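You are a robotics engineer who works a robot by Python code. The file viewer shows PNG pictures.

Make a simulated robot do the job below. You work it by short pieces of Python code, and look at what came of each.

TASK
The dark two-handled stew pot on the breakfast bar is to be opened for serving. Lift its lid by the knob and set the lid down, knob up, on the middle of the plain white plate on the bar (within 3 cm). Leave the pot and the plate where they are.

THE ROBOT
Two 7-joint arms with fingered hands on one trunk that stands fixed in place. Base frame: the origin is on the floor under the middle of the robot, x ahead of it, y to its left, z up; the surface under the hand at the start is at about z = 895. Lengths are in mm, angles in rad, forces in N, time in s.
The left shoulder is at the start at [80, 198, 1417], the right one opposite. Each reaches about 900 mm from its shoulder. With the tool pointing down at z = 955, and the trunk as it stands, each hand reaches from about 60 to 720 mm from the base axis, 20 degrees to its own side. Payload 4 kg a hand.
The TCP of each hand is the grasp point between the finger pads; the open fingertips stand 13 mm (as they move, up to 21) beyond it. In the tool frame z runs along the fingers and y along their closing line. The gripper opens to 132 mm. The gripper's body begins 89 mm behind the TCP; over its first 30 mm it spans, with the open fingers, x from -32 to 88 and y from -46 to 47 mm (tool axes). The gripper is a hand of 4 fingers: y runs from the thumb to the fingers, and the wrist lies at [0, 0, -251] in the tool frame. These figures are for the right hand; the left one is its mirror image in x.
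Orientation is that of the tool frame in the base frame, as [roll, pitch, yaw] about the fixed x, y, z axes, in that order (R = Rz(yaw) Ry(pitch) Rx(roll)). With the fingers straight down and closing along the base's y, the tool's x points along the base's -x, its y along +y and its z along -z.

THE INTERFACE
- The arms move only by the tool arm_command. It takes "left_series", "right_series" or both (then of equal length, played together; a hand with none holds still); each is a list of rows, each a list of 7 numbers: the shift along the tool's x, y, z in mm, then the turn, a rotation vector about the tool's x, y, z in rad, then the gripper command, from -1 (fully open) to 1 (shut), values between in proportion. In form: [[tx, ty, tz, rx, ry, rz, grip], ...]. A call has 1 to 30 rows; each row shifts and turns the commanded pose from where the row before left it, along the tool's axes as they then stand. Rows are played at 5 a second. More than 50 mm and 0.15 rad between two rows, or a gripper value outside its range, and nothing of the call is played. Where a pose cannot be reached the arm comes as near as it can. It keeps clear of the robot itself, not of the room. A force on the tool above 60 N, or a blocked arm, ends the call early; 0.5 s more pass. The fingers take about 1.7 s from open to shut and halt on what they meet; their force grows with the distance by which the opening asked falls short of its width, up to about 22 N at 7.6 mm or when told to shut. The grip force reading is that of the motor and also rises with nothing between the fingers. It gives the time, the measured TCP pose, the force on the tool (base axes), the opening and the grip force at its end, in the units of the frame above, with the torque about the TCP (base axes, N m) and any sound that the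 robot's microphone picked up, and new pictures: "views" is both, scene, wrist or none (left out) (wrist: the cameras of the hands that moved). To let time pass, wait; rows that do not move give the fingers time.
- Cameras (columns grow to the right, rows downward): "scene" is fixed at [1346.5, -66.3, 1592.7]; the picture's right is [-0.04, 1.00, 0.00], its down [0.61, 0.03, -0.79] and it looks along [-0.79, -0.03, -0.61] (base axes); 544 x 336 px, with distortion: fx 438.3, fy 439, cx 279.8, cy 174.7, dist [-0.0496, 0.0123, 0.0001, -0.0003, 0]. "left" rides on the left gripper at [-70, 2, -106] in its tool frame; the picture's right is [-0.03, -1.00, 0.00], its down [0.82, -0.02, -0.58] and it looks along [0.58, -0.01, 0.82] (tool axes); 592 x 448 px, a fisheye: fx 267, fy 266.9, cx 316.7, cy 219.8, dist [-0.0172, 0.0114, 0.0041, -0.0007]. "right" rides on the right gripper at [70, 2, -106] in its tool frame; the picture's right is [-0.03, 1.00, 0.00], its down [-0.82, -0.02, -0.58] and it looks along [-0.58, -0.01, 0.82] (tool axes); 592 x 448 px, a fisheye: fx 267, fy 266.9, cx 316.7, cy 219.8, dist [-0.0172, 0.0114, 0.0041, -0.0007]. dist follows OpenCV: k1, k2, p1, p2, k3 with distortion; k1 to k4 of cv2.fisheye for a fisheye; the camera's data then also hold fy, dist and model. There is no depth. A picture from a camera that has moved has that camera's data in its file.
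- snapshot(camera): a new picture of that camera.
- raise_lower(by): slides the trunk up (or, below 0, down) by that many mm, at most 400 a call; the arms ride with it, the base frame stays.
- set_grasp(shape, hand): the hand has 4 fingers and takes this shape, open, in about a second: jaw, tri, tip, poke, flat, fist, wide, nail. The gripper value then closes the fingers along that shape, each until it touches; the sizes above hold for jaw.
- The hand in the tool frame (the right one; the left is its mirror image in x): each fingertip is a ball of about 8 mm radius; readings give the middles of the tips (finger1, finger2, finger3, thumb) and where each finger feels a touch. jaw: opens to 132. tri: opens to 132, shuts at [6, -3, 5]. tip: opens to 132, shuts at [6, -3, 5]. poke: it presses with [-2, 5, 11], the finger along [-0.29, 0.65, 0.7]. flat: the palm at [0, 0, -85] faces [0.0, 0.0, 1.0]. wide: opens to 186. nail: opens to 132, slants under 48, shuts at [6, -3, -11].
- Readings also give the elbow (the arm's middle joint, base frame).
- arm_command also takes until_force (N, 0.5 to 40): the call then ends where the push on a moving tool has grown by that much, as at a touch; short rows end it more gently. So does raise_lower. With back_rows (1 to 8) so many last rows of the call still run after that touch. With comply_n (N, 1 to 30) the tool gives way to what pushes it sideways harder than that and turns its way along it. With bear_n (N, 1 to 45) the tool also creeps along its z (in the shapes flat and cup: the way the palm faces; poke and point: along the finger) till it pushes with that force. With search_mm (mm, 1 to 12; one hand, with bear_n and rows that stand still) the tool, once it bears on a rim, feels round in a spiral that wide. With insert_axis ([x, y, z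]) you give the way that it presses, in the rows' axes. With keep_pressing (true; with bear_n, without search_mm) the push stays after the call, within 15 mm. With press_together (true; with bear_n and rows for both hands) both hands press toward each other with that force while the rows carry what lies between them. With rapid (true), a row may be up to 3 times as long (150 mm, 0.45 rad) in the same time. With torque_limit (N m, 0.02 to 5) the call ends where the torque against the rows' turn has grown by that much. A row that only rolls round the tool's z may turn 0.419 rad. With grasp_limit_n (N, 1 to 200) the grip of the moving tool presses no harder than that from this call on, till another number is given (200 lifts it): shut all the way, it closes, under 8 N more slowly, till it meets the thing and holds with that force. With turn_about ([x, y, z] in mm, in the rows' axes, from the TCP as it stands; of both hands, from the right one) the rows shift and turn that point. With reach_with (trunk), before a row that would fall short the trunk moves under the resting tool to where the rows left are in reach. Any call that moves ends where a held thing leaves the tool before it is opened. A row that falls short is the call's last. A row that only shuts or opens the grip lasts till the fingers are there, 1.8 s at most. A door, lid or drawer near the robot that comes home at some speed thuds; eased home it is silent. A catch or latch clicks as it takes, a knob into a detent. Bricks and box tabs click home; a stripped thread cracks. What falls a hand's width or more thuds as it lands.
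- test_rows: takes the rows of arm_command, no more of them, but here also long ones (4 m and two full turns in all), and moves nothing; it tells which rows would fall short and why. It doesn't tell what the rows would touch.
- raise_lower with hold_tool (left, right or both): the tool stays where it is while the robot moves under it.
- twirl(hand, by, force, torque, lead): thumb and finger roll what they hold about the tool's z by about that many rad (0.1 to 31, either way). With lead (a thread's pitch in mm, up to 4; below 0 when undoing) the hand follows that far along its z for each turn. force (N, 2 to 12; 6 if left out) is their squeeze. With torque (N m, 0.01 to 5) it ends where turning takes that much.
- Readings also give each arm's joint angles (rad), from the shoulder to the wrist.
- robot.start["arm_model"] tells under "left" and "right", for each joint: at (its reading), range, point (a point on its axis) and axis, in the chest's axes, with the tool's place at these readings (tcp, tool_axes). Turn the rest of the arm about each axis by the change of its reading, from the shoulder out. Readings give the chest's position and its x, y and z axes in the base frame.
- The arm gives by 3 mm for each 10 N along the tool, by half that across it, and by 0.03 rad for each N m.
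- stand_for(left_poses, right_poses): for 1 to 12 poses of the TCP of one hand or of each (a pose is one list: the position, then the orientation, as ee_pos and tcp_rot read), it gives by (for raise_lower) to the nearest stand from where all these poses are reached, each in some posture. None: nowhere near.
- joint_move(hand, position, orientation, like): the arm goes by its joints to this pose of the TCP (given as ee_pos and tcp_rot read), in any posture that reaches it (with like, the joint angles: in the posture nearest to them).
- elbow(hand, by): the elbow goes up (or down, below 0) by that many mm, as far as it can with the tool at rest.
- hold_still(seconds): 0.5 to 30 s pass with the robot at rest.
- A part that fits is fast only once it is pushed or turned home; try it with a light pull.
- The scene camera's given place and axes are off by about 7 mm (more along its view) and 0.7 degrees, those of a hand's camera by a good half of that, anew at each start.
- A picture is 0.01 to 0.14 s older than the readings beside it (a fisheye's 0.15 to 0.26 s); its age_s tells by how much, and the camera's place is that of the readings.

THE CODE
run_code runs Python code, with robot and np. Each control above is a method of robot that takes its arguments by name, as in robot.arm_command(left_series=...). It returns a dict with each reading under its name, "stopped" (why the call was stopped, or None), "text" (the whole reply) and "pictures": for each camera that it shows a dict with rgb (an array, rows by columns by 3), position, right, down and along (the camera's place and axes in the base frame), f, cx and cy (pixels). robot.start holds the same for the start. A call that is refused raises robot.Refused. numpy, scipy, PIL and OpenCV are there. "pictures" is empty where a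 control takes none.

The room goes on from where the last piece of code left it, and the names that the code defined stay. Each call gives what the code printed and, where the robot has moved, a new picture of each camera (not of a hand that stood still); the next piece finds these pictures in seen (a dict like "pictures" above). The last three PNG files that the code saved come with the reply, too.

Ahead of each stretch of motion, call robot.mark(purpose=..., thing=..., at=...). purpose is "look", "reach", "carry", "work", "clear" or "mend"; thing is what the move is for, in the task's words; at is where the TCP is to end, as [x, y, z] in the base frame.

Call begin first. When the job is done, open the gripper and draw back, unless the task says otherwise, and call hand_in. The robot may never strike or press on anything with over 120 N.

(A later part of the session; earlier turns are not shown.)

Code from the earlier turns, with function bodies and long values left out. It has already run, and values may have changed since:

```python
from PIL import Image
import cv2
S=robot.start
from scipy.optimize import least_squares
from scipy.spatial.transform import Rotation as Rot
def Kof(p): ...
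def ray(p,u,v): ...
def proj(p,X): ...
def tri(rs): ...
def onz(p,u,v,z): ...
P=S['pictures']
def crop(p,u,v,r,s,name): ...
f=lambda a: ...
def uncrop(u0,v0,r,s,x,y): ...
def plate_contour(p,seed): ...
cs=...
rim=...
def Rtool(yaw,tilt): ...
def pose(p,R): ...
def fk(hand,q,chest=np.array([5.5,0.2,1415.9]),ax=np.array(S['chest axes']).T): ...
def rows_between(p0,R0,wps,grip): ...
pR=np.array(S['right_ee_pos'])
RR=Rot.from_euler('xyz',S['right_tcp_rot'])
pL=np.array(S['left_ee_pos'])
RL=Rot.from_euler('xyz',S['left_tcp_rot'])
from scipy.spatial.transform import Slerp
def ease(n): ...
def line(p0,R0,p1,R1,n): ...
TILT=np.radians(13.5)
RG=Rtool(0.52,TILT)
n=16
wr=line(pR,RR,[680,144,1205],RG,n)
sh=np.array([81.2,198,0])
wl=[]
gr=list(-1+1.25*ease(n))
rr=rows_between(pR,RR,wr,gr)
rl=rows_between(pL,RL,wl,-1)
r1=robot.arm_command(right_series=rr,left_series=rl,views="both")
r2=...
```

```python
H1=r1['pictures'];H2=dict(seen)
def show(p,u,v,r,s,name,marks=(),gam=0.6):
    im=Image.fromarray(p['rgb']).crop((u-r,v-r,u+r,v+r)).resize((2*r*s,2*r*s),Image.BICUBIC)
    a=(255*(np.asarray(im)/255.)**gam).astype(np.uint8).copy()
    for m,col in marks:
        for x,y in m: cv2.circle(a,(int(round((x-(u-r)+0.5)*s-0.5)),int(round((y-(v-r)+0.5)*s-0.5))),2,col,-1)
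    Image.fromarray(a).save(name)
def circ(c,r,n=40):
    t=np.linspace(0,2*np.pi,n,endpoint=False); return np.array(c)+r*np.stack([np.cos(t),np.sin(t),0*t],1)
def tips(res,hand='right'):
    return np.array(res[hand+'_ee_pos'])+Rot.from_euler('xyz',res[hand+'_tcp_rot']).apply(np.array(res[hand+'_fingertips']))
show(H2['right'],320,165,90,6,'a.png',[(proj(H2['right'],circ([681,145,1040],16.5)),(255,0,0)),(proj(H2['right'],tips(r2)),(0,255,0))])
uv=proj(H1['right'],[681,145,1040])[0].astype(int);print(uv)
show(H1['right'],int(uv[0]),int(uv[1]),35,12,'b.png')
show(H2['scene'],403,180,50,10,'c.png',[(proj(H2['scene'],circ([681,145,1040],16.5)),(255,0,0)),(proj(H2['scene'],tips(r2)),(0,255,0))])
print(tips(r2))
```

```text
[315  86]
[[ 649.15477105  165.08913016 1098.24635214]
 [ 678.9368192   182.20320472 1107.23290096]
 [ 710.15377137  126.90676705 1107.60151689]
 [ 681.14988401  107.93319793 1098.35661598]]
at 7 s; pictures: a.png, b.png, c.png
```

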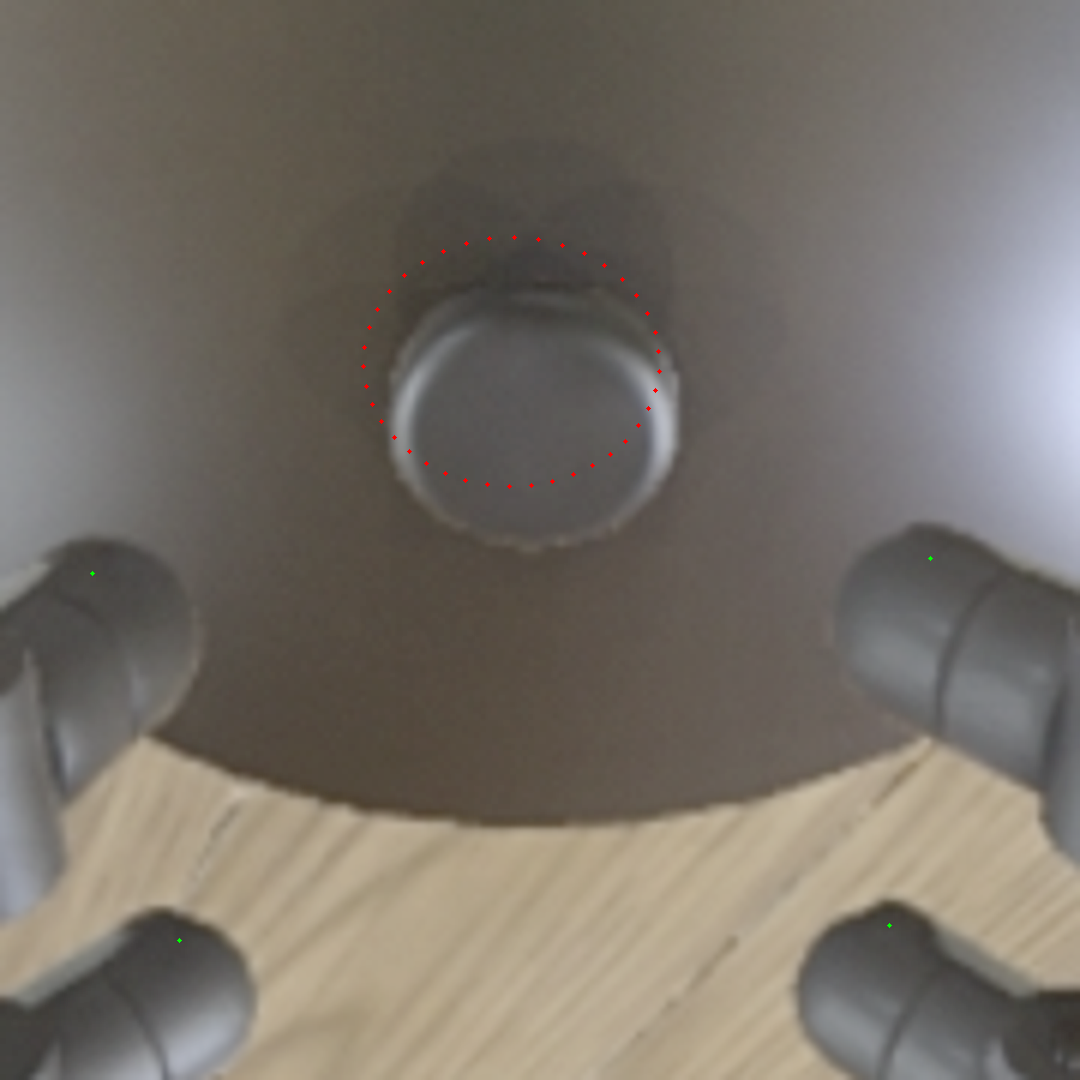

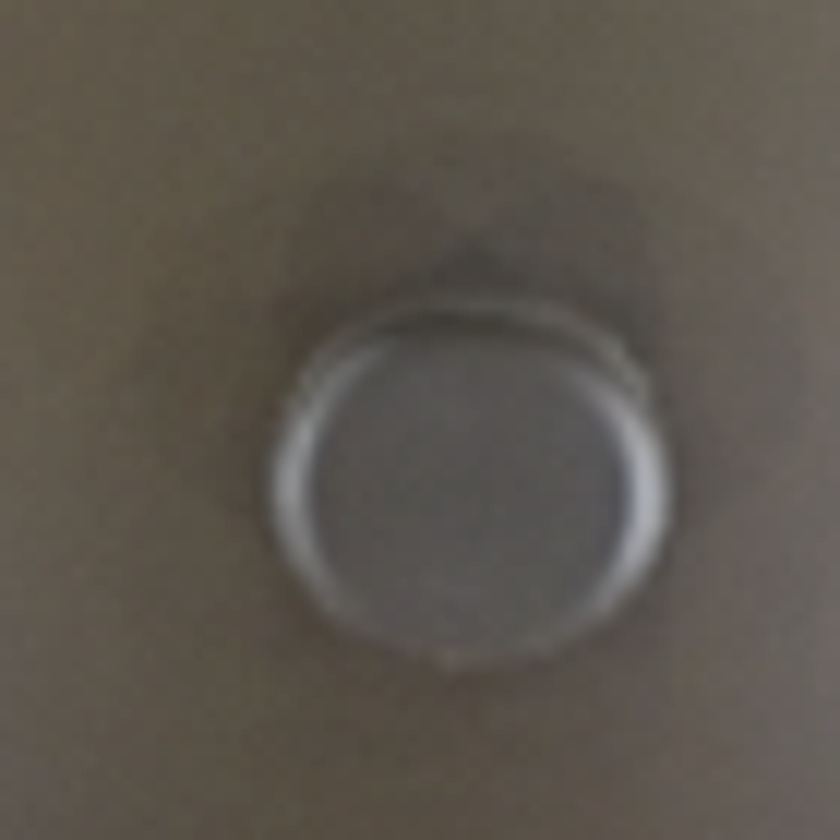

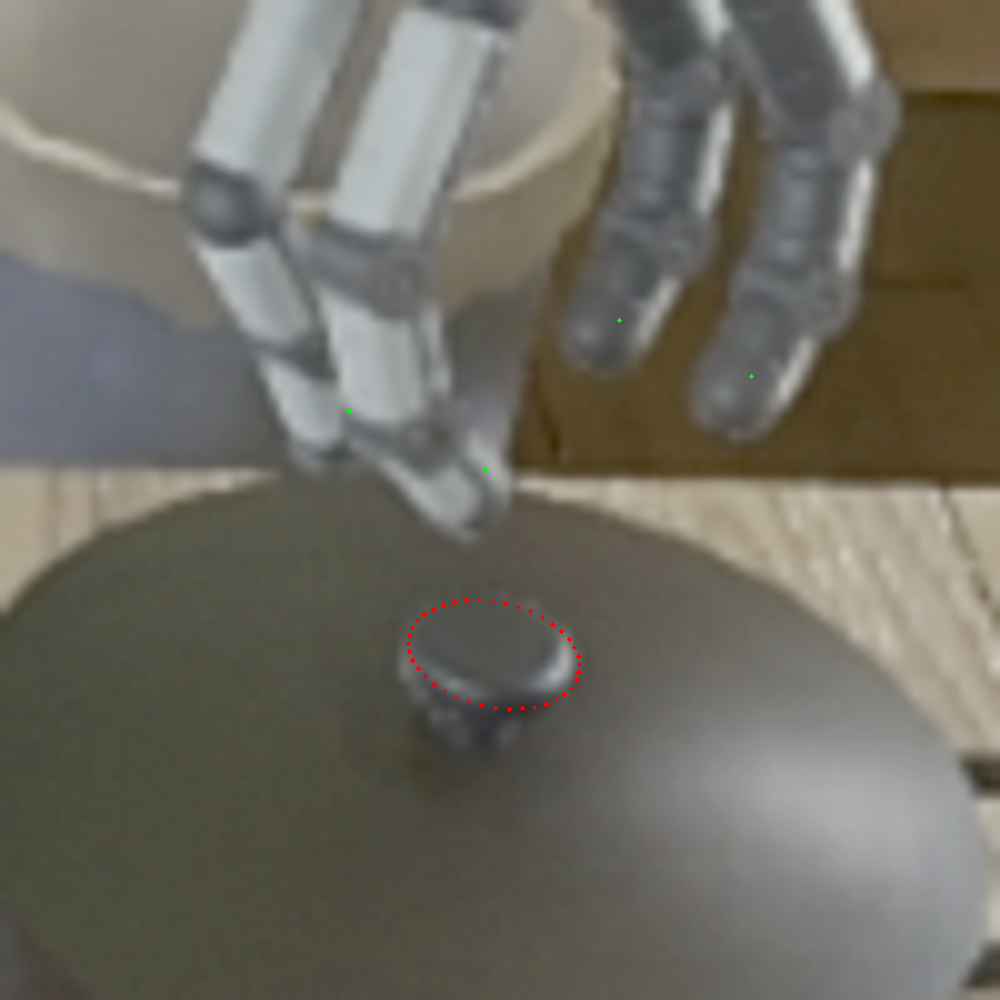

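```python
def adj(p,x):
    A=np.stack([p['right'],p['down'],p['along']],1)
    A2=A@Rot.from_rotvec(x[3:6]).as_matrix()
    q=dict(p);q['position']=np.array(p['position'])+A@x[:3];q['right'],q['down'],q['along']=A2.T
    return q
ua=lambda x,y:uncrop(320,165,90,6,x,y); uc=lambda x,y:uncrop(403,180,50,10,x,y)
T2=tips(r2)
tipobs=[('right',H2['right'],T2,[ua(930,617),ua(881,985),ua(172,992),ua(108,635)],1.5),
        ('scene',H2['scene'],T2,[uc(604,337),uc(735,397),uc(468,495),uc(330,432)],0.6)]
kobs=[('right',H2['right'],ua(534,415),0.7),('right',H1['right'],uncrop(315,86,35,12,470,480),0.7),
      ('right',P['right'],uncrop(566,222,25,16,428,425),0.7),('left',P['left'],uncrop(402,50,35,12,430,414),0.7),
      ('scene',P['scene'],uncrop(401,198,25,16,412,358),0.5)]
def rim_pts(p,pts): return [(f(u),f(v)) for u,v in pts]
rimobs=[(k,P[k],rim_pts(P[k],c)) for k,c in rim.items()]
rimobs.append(('right',H2['right'],[(191,95),(196,60),(215,30),(198,135),(225,178),ua(300,800),ua(540,826),ua(800,790),(425,165),(443,130),(447,90),(438,50),(410,15)]))
idx={'right':0,'scene':6,'left':12}
def resid(x):
    out=[];cam=lambda k,p:adj(p,x[idx[k]:idx[k]+6])
    kx,ky,kz,lz,lr,px,py,pz,pr,kr=x[18:]
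    for k,p,T,uv,s in tipobs: out+=list(((proj(cam(k,p),T)-np.array(uv))/s).ravel())
    for k,p,uv,s in kobs: out+=list(((proj(cam(k,p),[kx,ky,kz])[0]-uv)/s))
    for k,p,c in rimobs:
        q=cam(k,p);Q=np.array([onz(q,u,v,lz) for u,v in c]);out+=list((np.hypot(Q[:,0]-kx,Q[:,1]-ky)-lr)/2.5)
    for k,c in cs.items():
        q=cam(k,P[k]);Q=np.array([onz(q,u,v,pz) for u,v in c[::20]]);out+=list((np.hypot(Q[:,0]-px,Q[:,1]-py)-pr)/2.0)
    for k,p,a,b in (('right',H2['right'],ua(389,415),ua(680,415)),('right',H1['right'],uncrop(315,86,35,12,270,485),uncrop(315,86,35,12,672,490)),('left',P['left'],uncrop(402,50,35,12,228,410),uncrop(402,50,35,12,632,430))):
        q=cam(k,p);out.append((np.linalg.norm(onz(q,*a,kz)-onz(q,*b,kz))-2*kr)/0.5)
    for k,(sp,sr) in {'right':(3,0.005),'scene':(6,0.009),'left':(3,0.005)}.items():
        out+=list(x[idx[k]:idx[k]+3]/sp)+list(x[idx[k]+3:idx[k]+6]/sr)
    return np.array(out)
x0=np.r_[np.zeros(18),681,145,1040,1012,100,692,-253,913,116,16.4]
sol=least_squares(resid,x0,x_scale=np.r_[[1,1,1,.002,.002,.002]*3,np.ones(10)])
np.set_printoptions(suppress=True,precision=3,linewidth=150)
sd=np.sqrt(np.diag(np.linalg.inv(sol.jac.T@sol.jac)))
print(sol.x[:18].reshape(3,6));print(sol.x[18:]);print(sd[18:]);print(sol.fun[:26].round(1),sol.fun.std())
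X=sol.x
camc=lambda k,p:adj(p,X[idx[k]:idx[k]+6])
kx,ky,kz=X[18:21]
def knobmarks(q): return [(proj(q,circ([kx,ky,kz+5.5],13.5,24)),(255,0,0)),(proj(q,circ([kx,ky,kz-3],16.3,24)),(0,255,0)),(proj(q,circ([kx,ky,kz-19],8,16)),(255,255,0))]
show(P['right'],566,222,20,20,'a.png',knobmarks(camc('right',P['right'])))
show(P['scene'],401,198,20,20,'b.png',knobmarks(camc('scene',P['scene'])))
```

```text
[[ 0.059 -4.405 -0.952  0.003 -0.    -0.007]
 [ 2.025 -1.03  -3.147  0.005 -0.     0.005]
 [-0.441  0.551  1.141 -0.002 -0.003 -0.002]]
[ 678.803  146.511 1042.581 1009.757  102.038  687.565 -253.419  913.513  116.275   16.282]
[0.659 0.526 0.91  0.86  0.462 1.366 0.937 1.659 0.475 0.169]
[ 0.   0.6  0.5 -0.4  0.9 -0.2 -1.5 -0.5 -0.2  0.7 -0.1 -0.   0.3 -0.7  0.7  0.2  0.5 -0.2 -0.2  0.7  0.1 -0.2  0.6 -0.1  0.2  0.7] 0.5220751042461705
at 7 s; pictures: a.png, b.png
```

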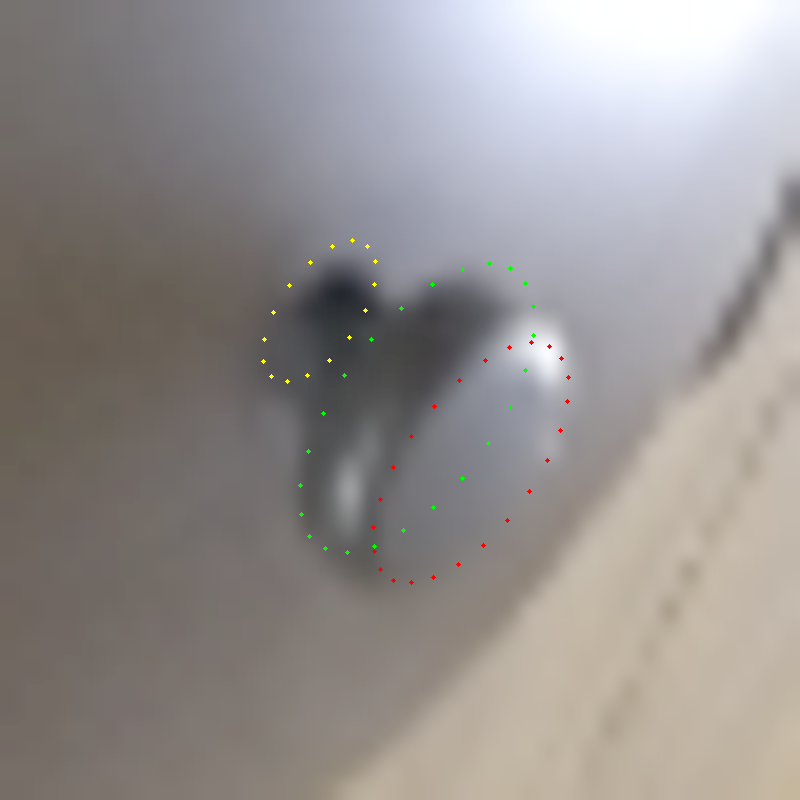

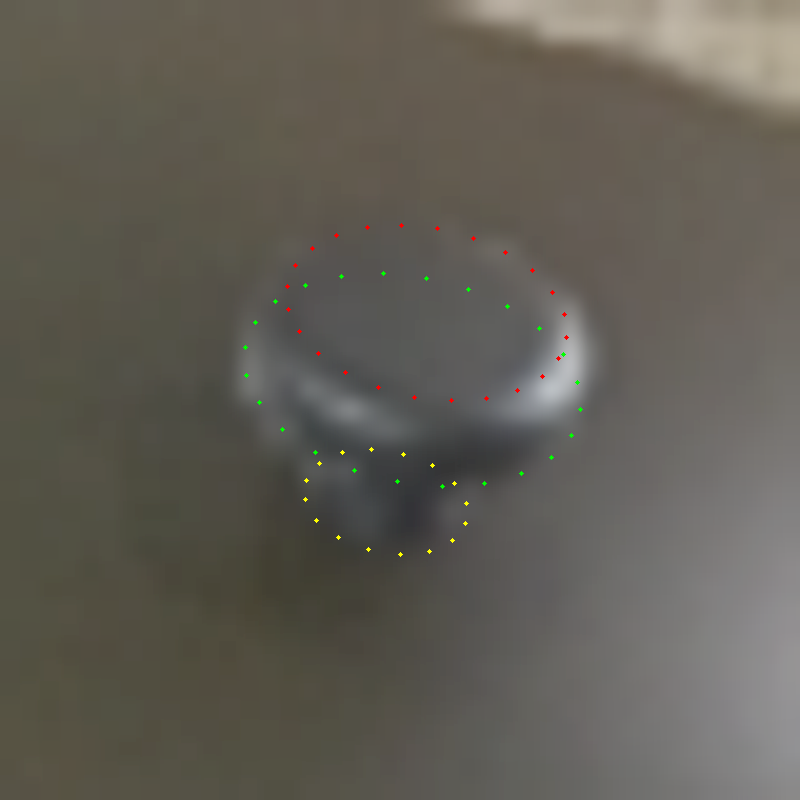

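```python
def cur(res,hand='right'): return np.array(res[hand+'_ee_pos']),Rot.from_euler('xyz',res[hand+'_tcp_rot'])
p,R=cur(r2)
tgt=np.array([677.8,146.0,1042.0])
w=[(p+(tgt-p)*s,R) for s in (0.3,0.6,0.82,0.94,1.0)]
rows=rows_between(p,R,w,0.25)
print(robot.test_rows(right_series=rows)['text'])
r3=robot.arm_command(right_series=rows,until_force=3,views="both")
print(r3['text']);print(tips(r3))
q=camc('right',r3['pictures']['right'])
show(r3['pictures']['right'],318,215,90,6,'a.png',[(proj(q,circ([kx,ky,kz],16.3)),(255,0,0)),(proj(q,tips(r3)),(0,255,0))])
show(r3['pictures']['scene'],403,195,40,12,'b.png')
```

```text
every row is in reach
right fingertips at the last pose, as now bent (base frame): [[649.0, 166.0, 1033.0], [679.0, 183.0, 1041.0], [711.0, 128.0, 1042.0], [681.0, 109.0, 1033.0]]
clock: 9.6
left_ee_pos: [538.2, 431.3, 1094.8]
left_tcp_rot: [3.141, 0.002, -2.723]
left_contact_force: [-0.8, -0.2, 0.4]
left_ft_torque: [-0.01, -0.01, -0.02]
left_finger_gap: 132.1
left_finger_force: 0.1
left_shape: jaw
left_fingertips: [[-18.1, 73.7, 5.3], [18.2, 73.7, 4.7], [18.0, -73.9, 4.7], [-17.3, -74.6, 4.4]]
left_joint angles: [0.473, 0.405, 1.401, 0.234, 1.929, 2.77, -2.836]
left_elbow: [274.4, 295.7, 1239.3]
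right_ee_pos: [679.6, 144.8, 1043.3]
right_tcp_rot: [-3.137, 0.24, -2.622]
right_contact_force: [-0.1, 0.8, -0.1]
right_ft_torque: [-0.03, 0.03, 0.0]
right_finger_gap: 48.5
right_finger_force: 0.0
right_shape: jaw
right_fingertips: [[17.7, 31.9, 5.2], [-17.8, 32.0, 4.6], [-17.6, -31.5, 4.4], [18.2, -33.6, 5.2]]
right_joint angles: [-0.52, 1.1, 0.248, 0.483, 2.51, 1.936, 0.944]
right_elbow: [358.4, -35.9, 1244.7]
right joints allow a turn about the tool's z of: [2.094, -4.014]
trunk travel left (down, up): [-731.0, 109.0]
chest position: [4.6, 1.4, 1321.6]
chest axes: [[1.0, 0.0, -0.0034], [0.0, 1.0, -0.0018], [0.0034, 0.0018, 1.0]]
[[ 649.952  164.563 1033.899]
 [ 679.709  181.703 1042.92 ]
 [ 710.968  126.431 1043.35 ]
 [ 681.991  107.432 1034.073]]
at 10 s; pictures: scene, right, a.png, b.png
```

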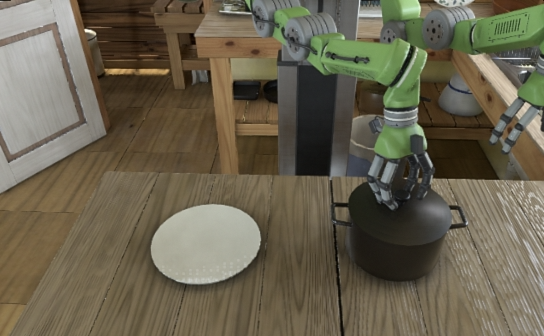

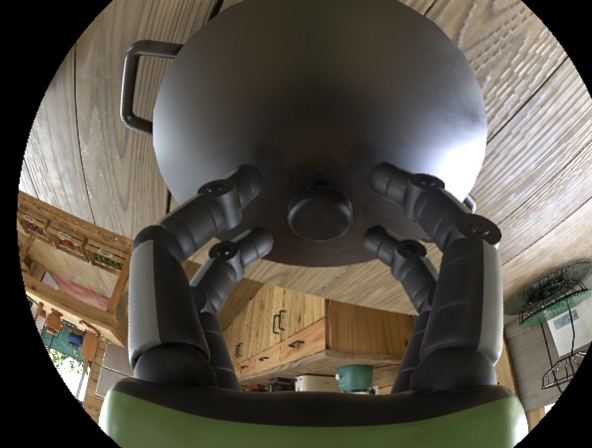

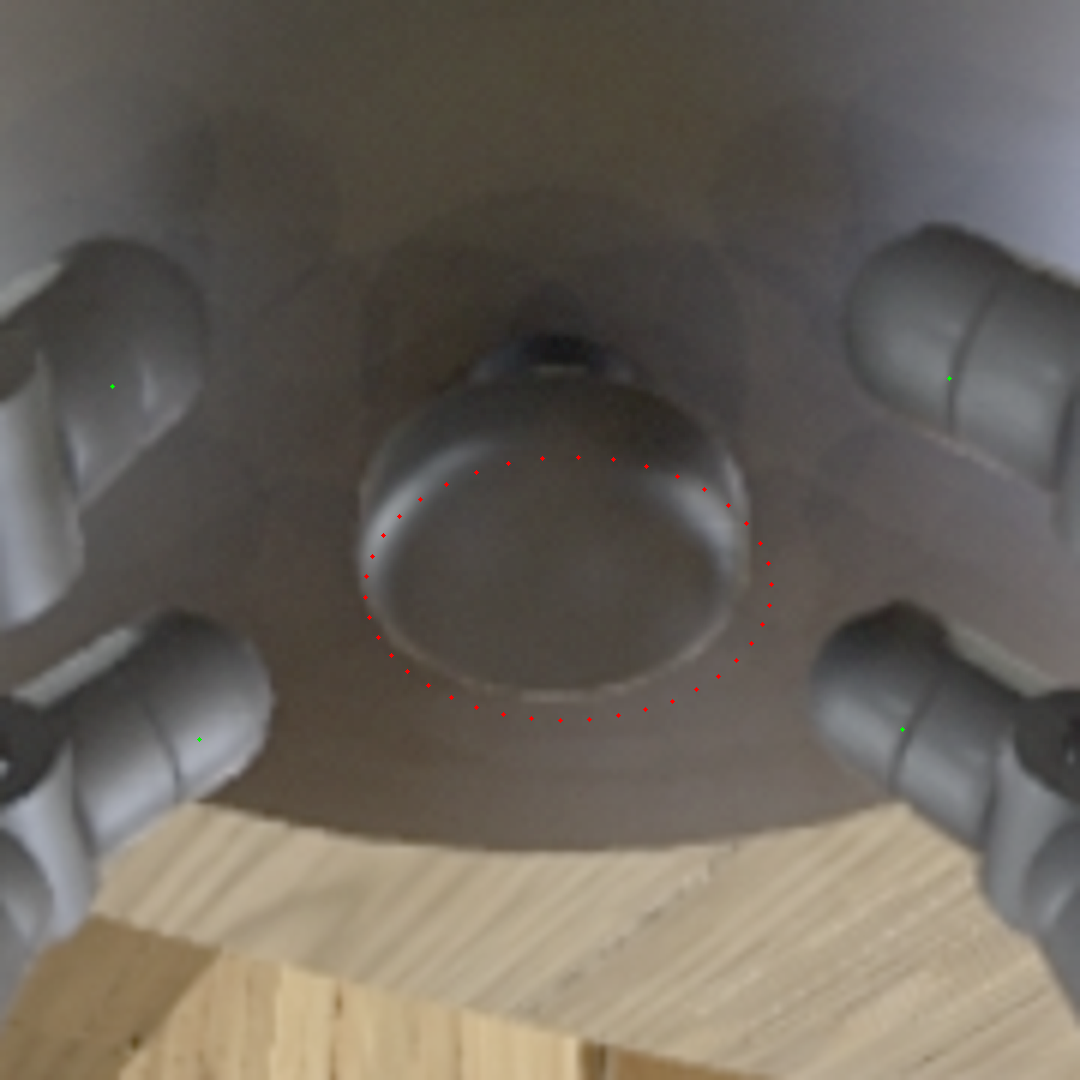

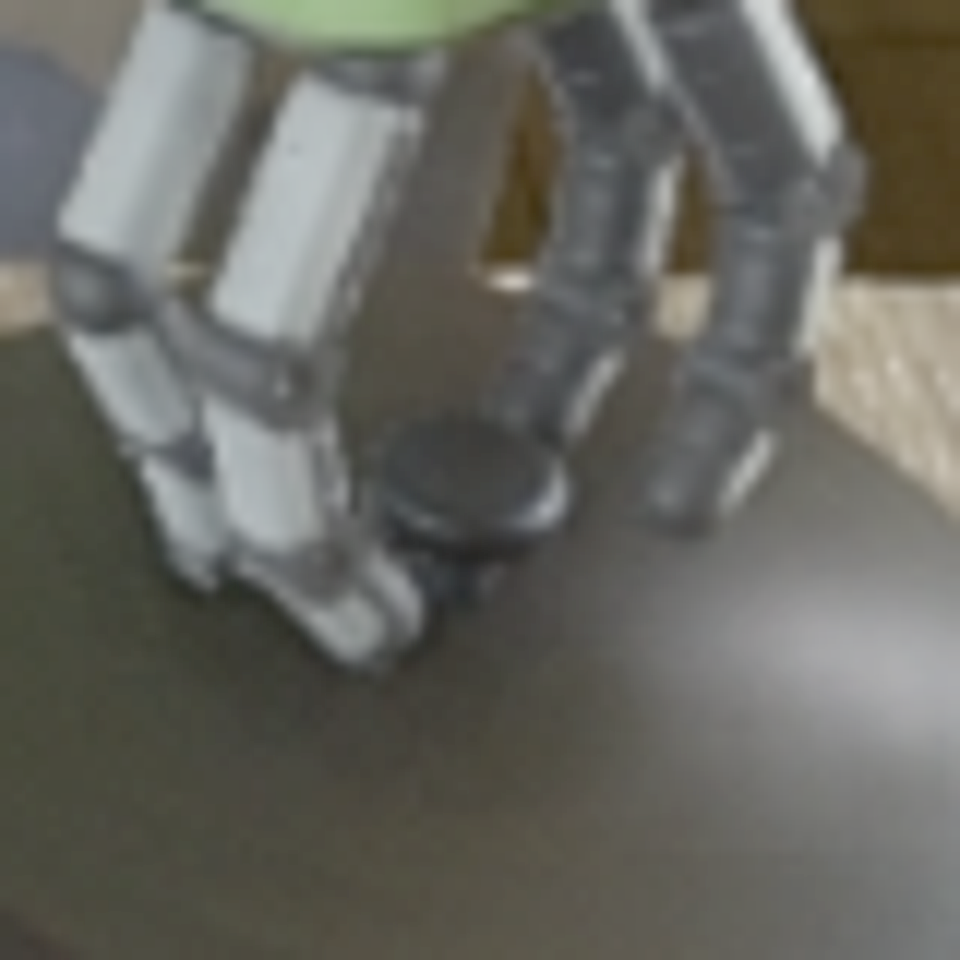

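```python
H3=dict(seen)
def campos(res): 
    p,R=cur(res); return p+R.apply([70,2,-106])
print(campos(S),P['right']['position'])
print(campos(r1),H1['right']['position'],H1['right']['age_s'])
print(campos(r2),H2['right']['position'],H2['right']['age_s'])
print(campos(r3),r3['pictures']['right']['position'],H3['right']['position'])
print(H2['right']['along'],r3['pictures']['right']['along'],H3['right']['along'])
show(H3['right'],318,215,90,6,'a.png',[(proj(H3['right'],circ([kx,ky,kz],16.3)),(255,0,0)),(proj(H3['right'],tips(r3)),(0,255,0))])
show(H3['scene'],403,195,40,12,'b.png',[(proj(H3['scene'],tips(r3)),(0,255,0))])
```

```text
[ 476.817 -308.078 1315.908] [ 477.1 -308.3 1316.1]
[ 597.959  100.921 1295.008] [ 597.5  100.6 1295.1] 0.217
[ 596.759  101.221 1194.008] [ 598.4  101.4 1195.3] 0.213
[ 597.476  100.688 1129.613] [ 596.9   98.9 1127.7] [ 596.9   98.9 1127.7]
[ 0.665  0.36  -0.655] [ 0.664  0.361 -0.654] [ 0.664  0.361 -0.654]
at 10 s; pictures: a.png, b.png
```

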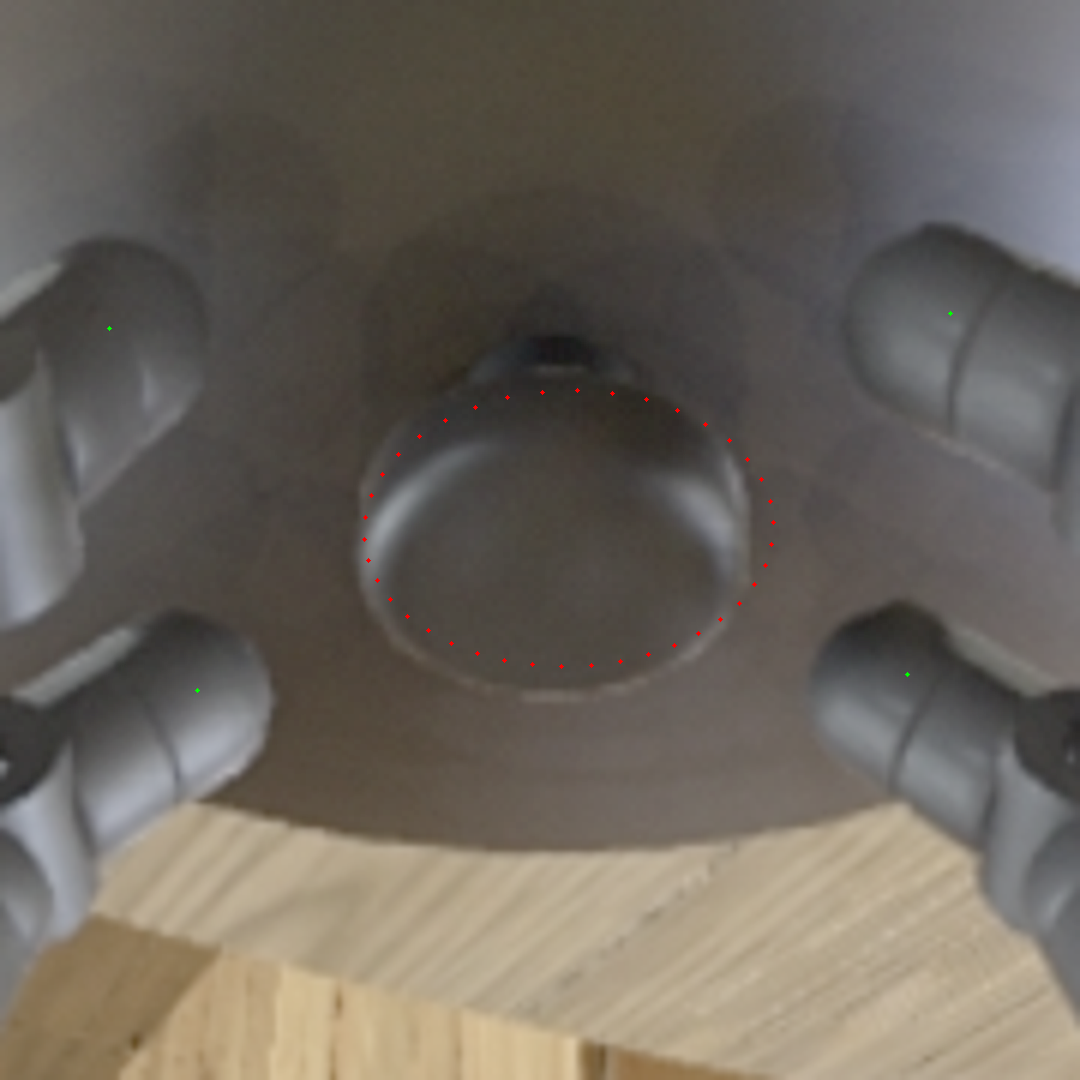

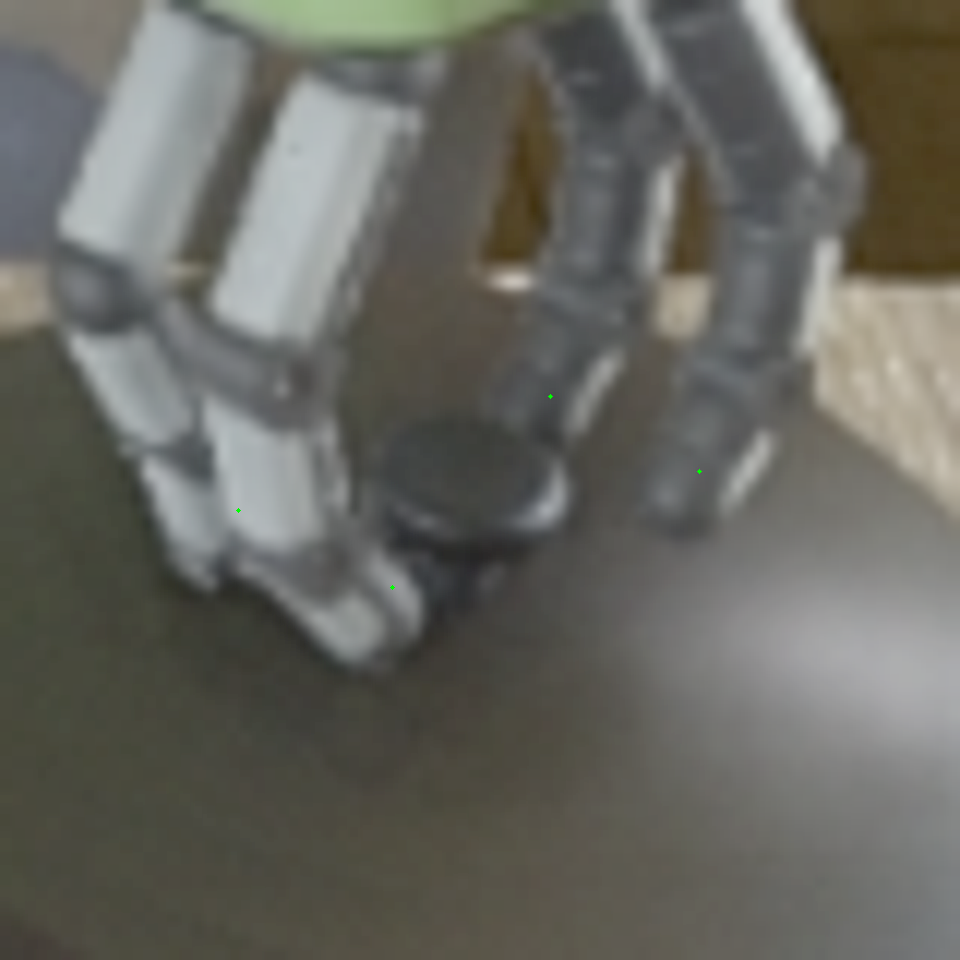

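```python
def toolcam(res,pic):
    p,R=cur(res);q=dict(pic);q['position']=np.array([70,2,-106.])
    for k in('right','down','along'): q[k]=R.inv().apply(pic[k])
    return q
C0=toolcam(r3,H3['right'])
def place(q,p,R):
    o=dict(q);o['position']=p+R.apply(q['position'])
    for k in('right','down','along'): o[k]=R.apply(q[k])
    return o
ub=lambda x,y:uncrop(318,215,90,6,x,y)
views=[(S,P['right']),(r1,H1['right']),(r2,H2['right']),(r3,H3['right'])]
p0s=[cur(r)[0]+(v['position']-campos(r))/2 for r,v in views]
Rs=[cur(r)[1] for r,v in views]
kuv=[uncrop(566,222,25,16,428,425),uncrop(315,86,35,12,470,480),ua(534,415),ub(555,535)]
kw=[None,(uncrop(315,86,35,12,270,485),uncrop(315,86,35,12,672,490)),(ua(389,415),ua(680,415)),(ub(359,540),ub(750,540))]
Tt=np.array(r3['right_fingertips'])
rim3=[(153,130),(160,85),(183,45),(165,185),ub(200,803),ub(560,851),ub(890,805),(475,180),(487,130),(478,80),(450,37),(405,4),(235,6)]
def resid2(x):
    out=[];C=adj(C0,x[:6]);cam=lambda k,p:adj(p,x[idx[k]:idx[k]+6])
    kx,ky,kz,lz,lr,px,py,pz,pr,kr=x[18:28]; d=x[28:].reshape(4,3)
    cams=[place(C,p0s[i]+d[i],Rs[i]) for i in range(4)]
    out+=list(((proj(C,Tt)-np.array(tipobs[0][3]))/1.5).ravel())
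    out+=list(((proj(cam('scene',H2['scene']),p0s[2]+d[2]+Rs[2].apply(Tt))-np.array(tipobs[1][3]))/0.6).ravel())
    for q,uv,w in zip(cams,kuv,kw):
        out+=list((proj(q,[kx,ky,kz])[0]-uv)/0.7)
        if w: out.append((np.linalg.norm(onz(q,*w[0],kz)-onz(q,*w[1],kz))-2*kr)/0.4)
    for k,p,uv,s in kobs[3:]: out+=list(((proj(cam(k,p),[kx,ky,kz])[0]-uv)/s))
    for q,c in ((cam('left',P['left']),rimobs[0][2]),(cam('scene',P['scene']),rimobs[1][2]),(cams[0],rimobs[2][2]),(cams[2],rimobs[3][2]),(cams[3],rim3)):
        Q=np.array([onz(q,u,v,lz) for u,v in c]);out+=list((np.hypot(Q[:,0]-kx,Q[:,1]-ky)-lr)/2.5)
    for k,c in cs.items():
        q=cams[0] if k=='right' else cam(k,P[k]);Q=np.array([onz(q,u,v,pz) for u,v in c[::20]]);out+=list((np.hypot(Q[:,0]-px,Q[:,1]-py)-pr)/2.0)
    for k,(sp,sr) in {'right':(3,0.005),'scene':(6,0.009),'left':(3,0.005)}.items():
        out+=list(x[idx[k]:idx[k]+3]/sp)+list(x[idx[k]+3:idx[k]+6]/sr)
    out+=list(d.ravel()/0.8)
    return np.array(out)
sol2=least_squares(resid2,np.r_[X,np.zeros(12)],x_scale=np.r_[[1,1,1,.002,.002,.002]*3,np.ones(22)])
Y=sol2.x;print(Y[:18].reshape(3,6));print(Y[18:28]);print(Y[28:].reshape(4,3),sol2.fun.std())
pnow=p0s[3]+Y[28:].reshape(4,3)[3]
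print('tcp',pnow,'knob in tool',Rs[3].inv().apply(Y[18:21]-pnow))
print('tips-knob',pnow+Rs[3].apply(Tt)-Y[18:21])
CR=adj(C0,Y[:6]);q=place(CR,pnow,Rs[3]);kx,ky,kz=Y[18:21]
show(H3['right'],318,215,90,6,'a.png',knobmarks(q)+[(proj(CR,Tt),(0,255,255))])
```

```text
[[-0.192 -1.979 -1.386  0.005 -0.004 -0.008]
 [ 1.381 -0.806 -4.575  0.005 -0.     0.006]
 [-0.674  0.257  0.162 -0.002 -0.003 -0.001]]
[ 679.848  146.197 1041.196 1009.242  102.157  688.154 -254.439  913.049  116.437   16.227]
[[-0.14   0.021 -0.182]
 [-0.214 -0.137 -0.299]
 [ 0.053 -0.41  -0.924]
 [ 0.268  0.452  1.343]] 0.5210810381653435
tcp [ 679.58   144.358 1043.687] knob in tool [-0.52   1.476  2.685]
tips-knob [[-29.915  17.924  -6.909]
 [ -0.158  35.064   2.112]
 [ 31.1   -20.209   2.542]
 [  2.123 -39.207  -6.736]]
at 10 s; pictures: a.png
```

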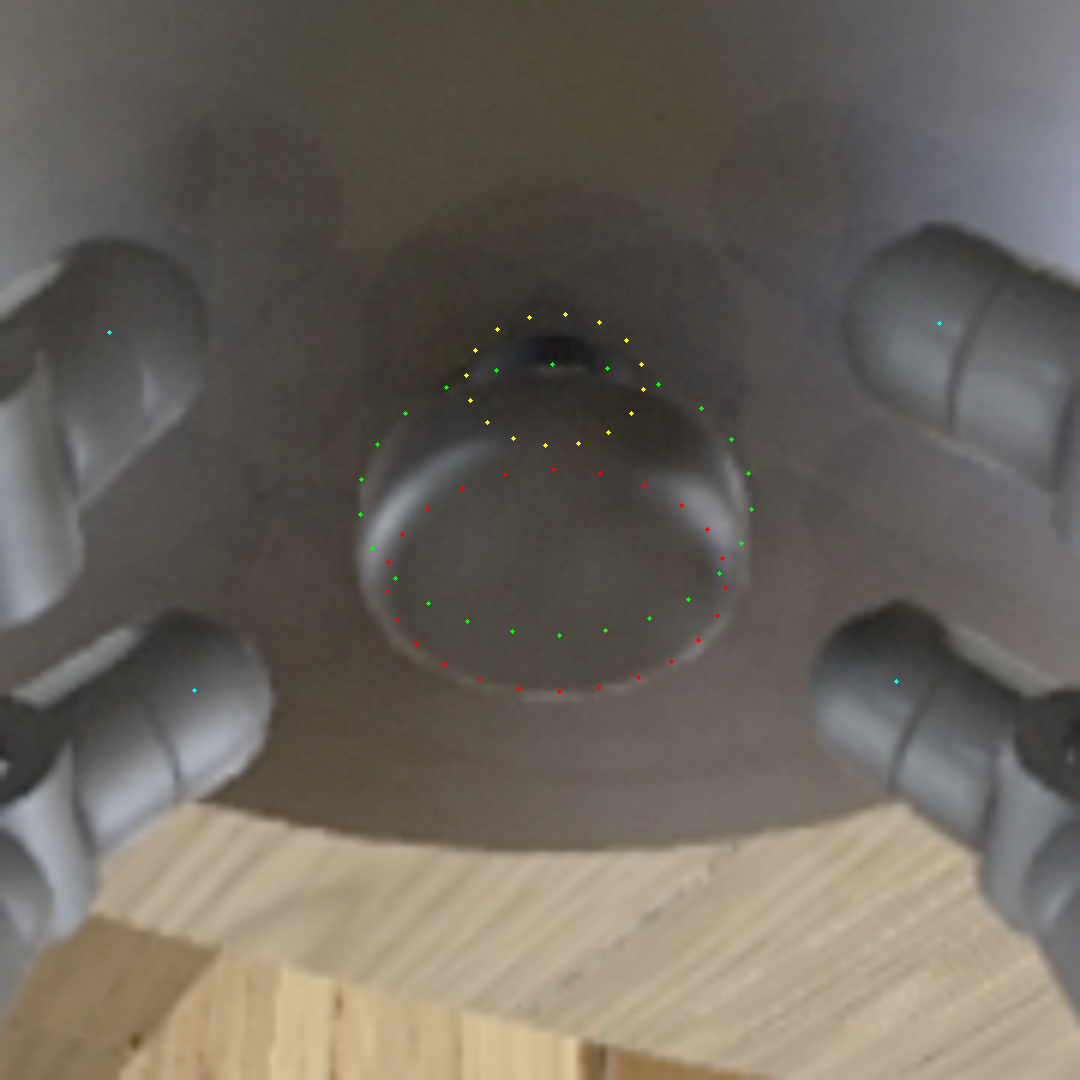

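```python
p,R=cur(r3)
d=R.inv().apply([-0.6,1.5,-3.0])
rows=[[*map(float,d),0,0,0,0.4],[0,0,0,0,0,0,0.55],[0,0,0,0,0,0,1],[0,0,0,0,0,0,1],[0,0,0,0,0,0,1]]
r4=robot.arm_command(right_series=rows,views="both")
print(r4['text'])
show(r4['pictures']['right'],318,215,90,6,'a.png')
show(r4['pictures']['scene'],403,205,70,7,'b.png')
```

```text
clock: 12.8
left_ee_pos: [538.4, 431.3, 1094.6]
left_tcp_rot: [3.141, 0.0, -2.723]
left_contact_force: [0.5, 0.2, -0.3]
left_mean force: [0.13, 0.06, 0.08]
left_ft_torque: [-0.01, -0.02, 0.0]
left_finger_gap: 132.1
left_finger_force: 0.1
left_shape: jaw
left_fingertips: [[-18.1, 73.7, 5.3], [18.2, 73.7, 4.7], [18.0, -73.9, 4.7], [-17.3, -74.6, 4.4]]
left_joint angles: [0.473, 0.405, 1.403, 0.234, 1.929, 2.77, -2.836]
left_elbow: [274.4, 295.7, 1239.3]
right_ee_pos: [678.8, 147.8, 1037.6]
right_tcp_rot: [-3.137, 0.242, -2.622]
right_contact_force: [1.5, 0.1, 0.3]
right_mean force: [0.55, 0.22, 0.05]
right_ft_torque: [-0.01, -0.05, -0.03]
right_finger_gap: 1.7
right_finger_force: 15.2
right_shape: jaw
right_fingertips: [[17.8, 4.7, 4.2], [-18.5, 2.8, 1.7], [-18.3, -7.7, 1.2], [19.8, -5.1, 4.1]]
right_joint angles: [-0.525, 1.096, 0.244, 0.487, 2.513, 1.927, 0.953]
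right_elbow: [360.3, -36.7, 1242.3]
right joints allow a turn about the tool's z of: [2.094, -4.014]
trunk travel left (down, up): [-731.0, 109.0]
chest position: [5.1, 1.5, 1321.6]
chest axes: [[1.0, 0.0, -0.0037], [0.0, 1.0, -0.0018], [0.0037, 0.0018, 1.0]]
at 13 s; pictures: scene, right, a.png, b.png
```

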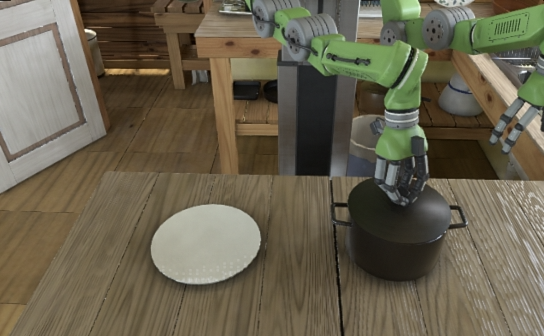

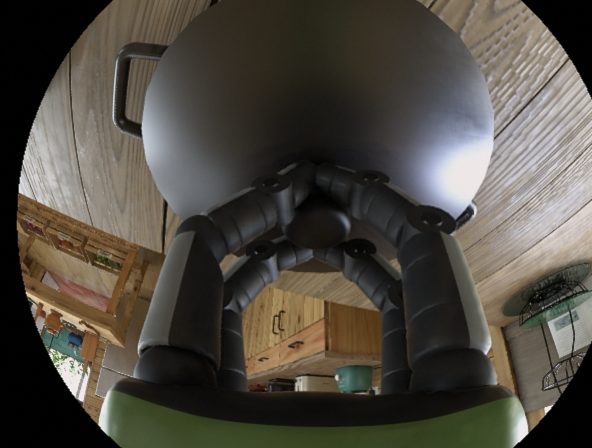

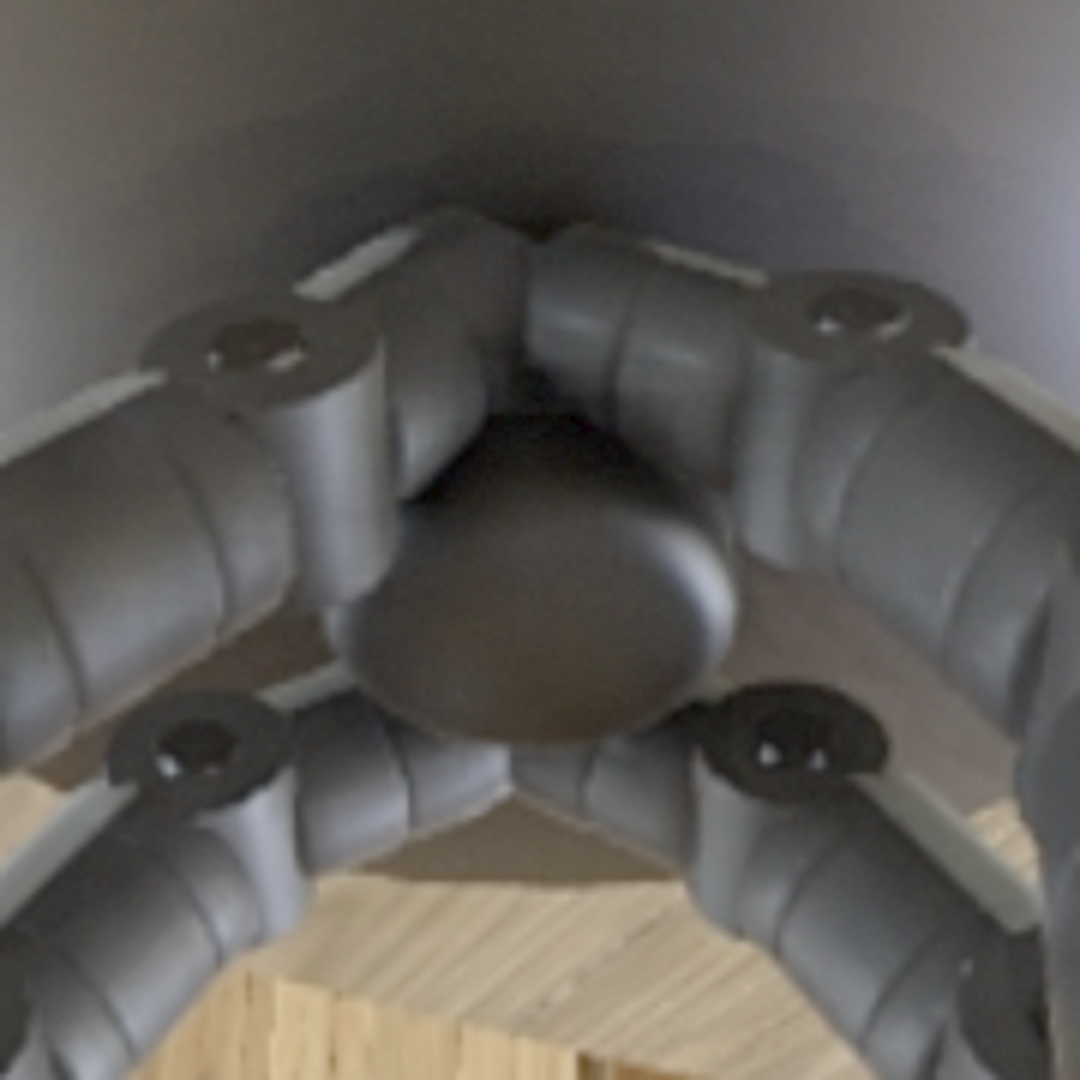

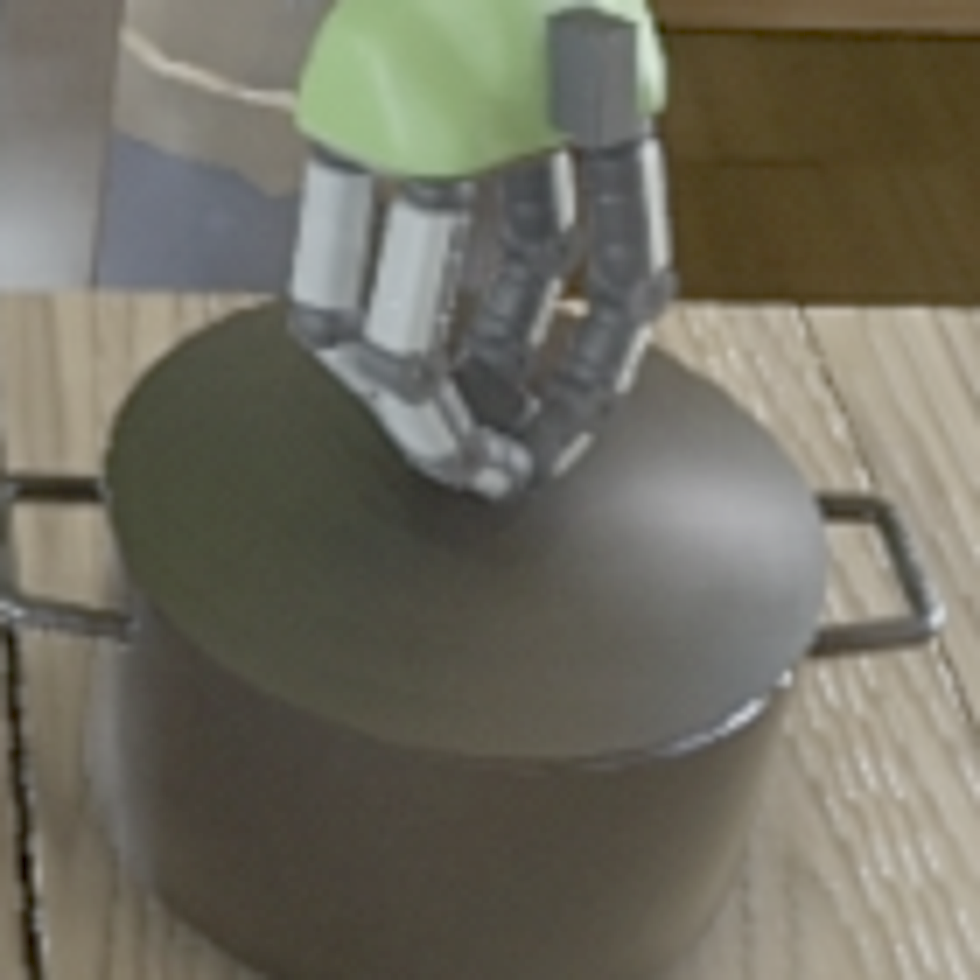

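```python
robot.mark(purpose="carry",thing="the pot's lid, to the middle of the white plate",at=[688,-254,945])
p,R=cur(r4)
w=[(p+np.array([0,0,dz]),R) for dz in (3,8,16,27,39,49,55,55,55)]
rows=rows_between(p,R,w,1)
r5=robot.arm_command(right_series=rows,views="both")
print(r5['text'])
show(r5['pictures']['right'],318,215,90,6,'a.png')
show(r5['pictures']['scene'],403,195,80,6,'b.png')
```

```text
clock: 15.3
left_ee_pos: [538.3, 431.3, 1094.7]
left_tcp_rot: [3.141, 0.002, -2.723]
left_contact_force: [1.3, 0.2, -0.1]
left_mean force: [0.32, 0.0, -0.17]
left_ft_torque: [0.01, -0.02, 0.0]
left_finger_gap: 132.1
left_finger_force: 0.1
left_shape: jaw
left_fingertips: [[-18.1, 73.7, 5.3], [18.2, 73.7, 4.7], [18.0, -73.9, 4.7], [-17.3, -74.6, 4.4]]
left_joint angles: [0.473, 0.405, 1.403, 0.234, 1.929, 2.77, -2.836]
left_elbow: [274.4, 295.7, 1239.3]
right_ee_pos: [677.7, 147.0, 1093.8]
right_tcp_rot: [-3.137, 0.239, -2.624]
right_contact_force: [0.3, 0.0, -1.5]
right_mean force: [0.2, 0.17, -1.45]
right_ft_torque: [-0.01, -0.03, 0.0]
right_finger_gap: 1.3
right_finger_force: 22.1
right_shape: jaw
right_fingertips: [[18.2, 3.5, 3.8], [-18.0, 1.7, 2.4], [-18.3, -7.7, 1.2], [19.8, -5.1, 4.1]]
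right_joint angles: [-0.525, 1.164, 0.298, 0.447, 2.449, 2.049, 0.888]
right_elbow: [362.0, -34.8, 1271.8]
right joints allow a turn about the tool's z of: [2.094, -4.014]
trunk travel left (down, up): [-731.0, 109.0]
chest position: [4.9, 1.5, 1321.6]
chest axes: [[1.0, 0.0, -0.0035], [0.0, 1.0, -0.0018], [0.0035, 0.0018, 1.0]]
at 15 s; pictures: scene, right, a.png, b.png
```

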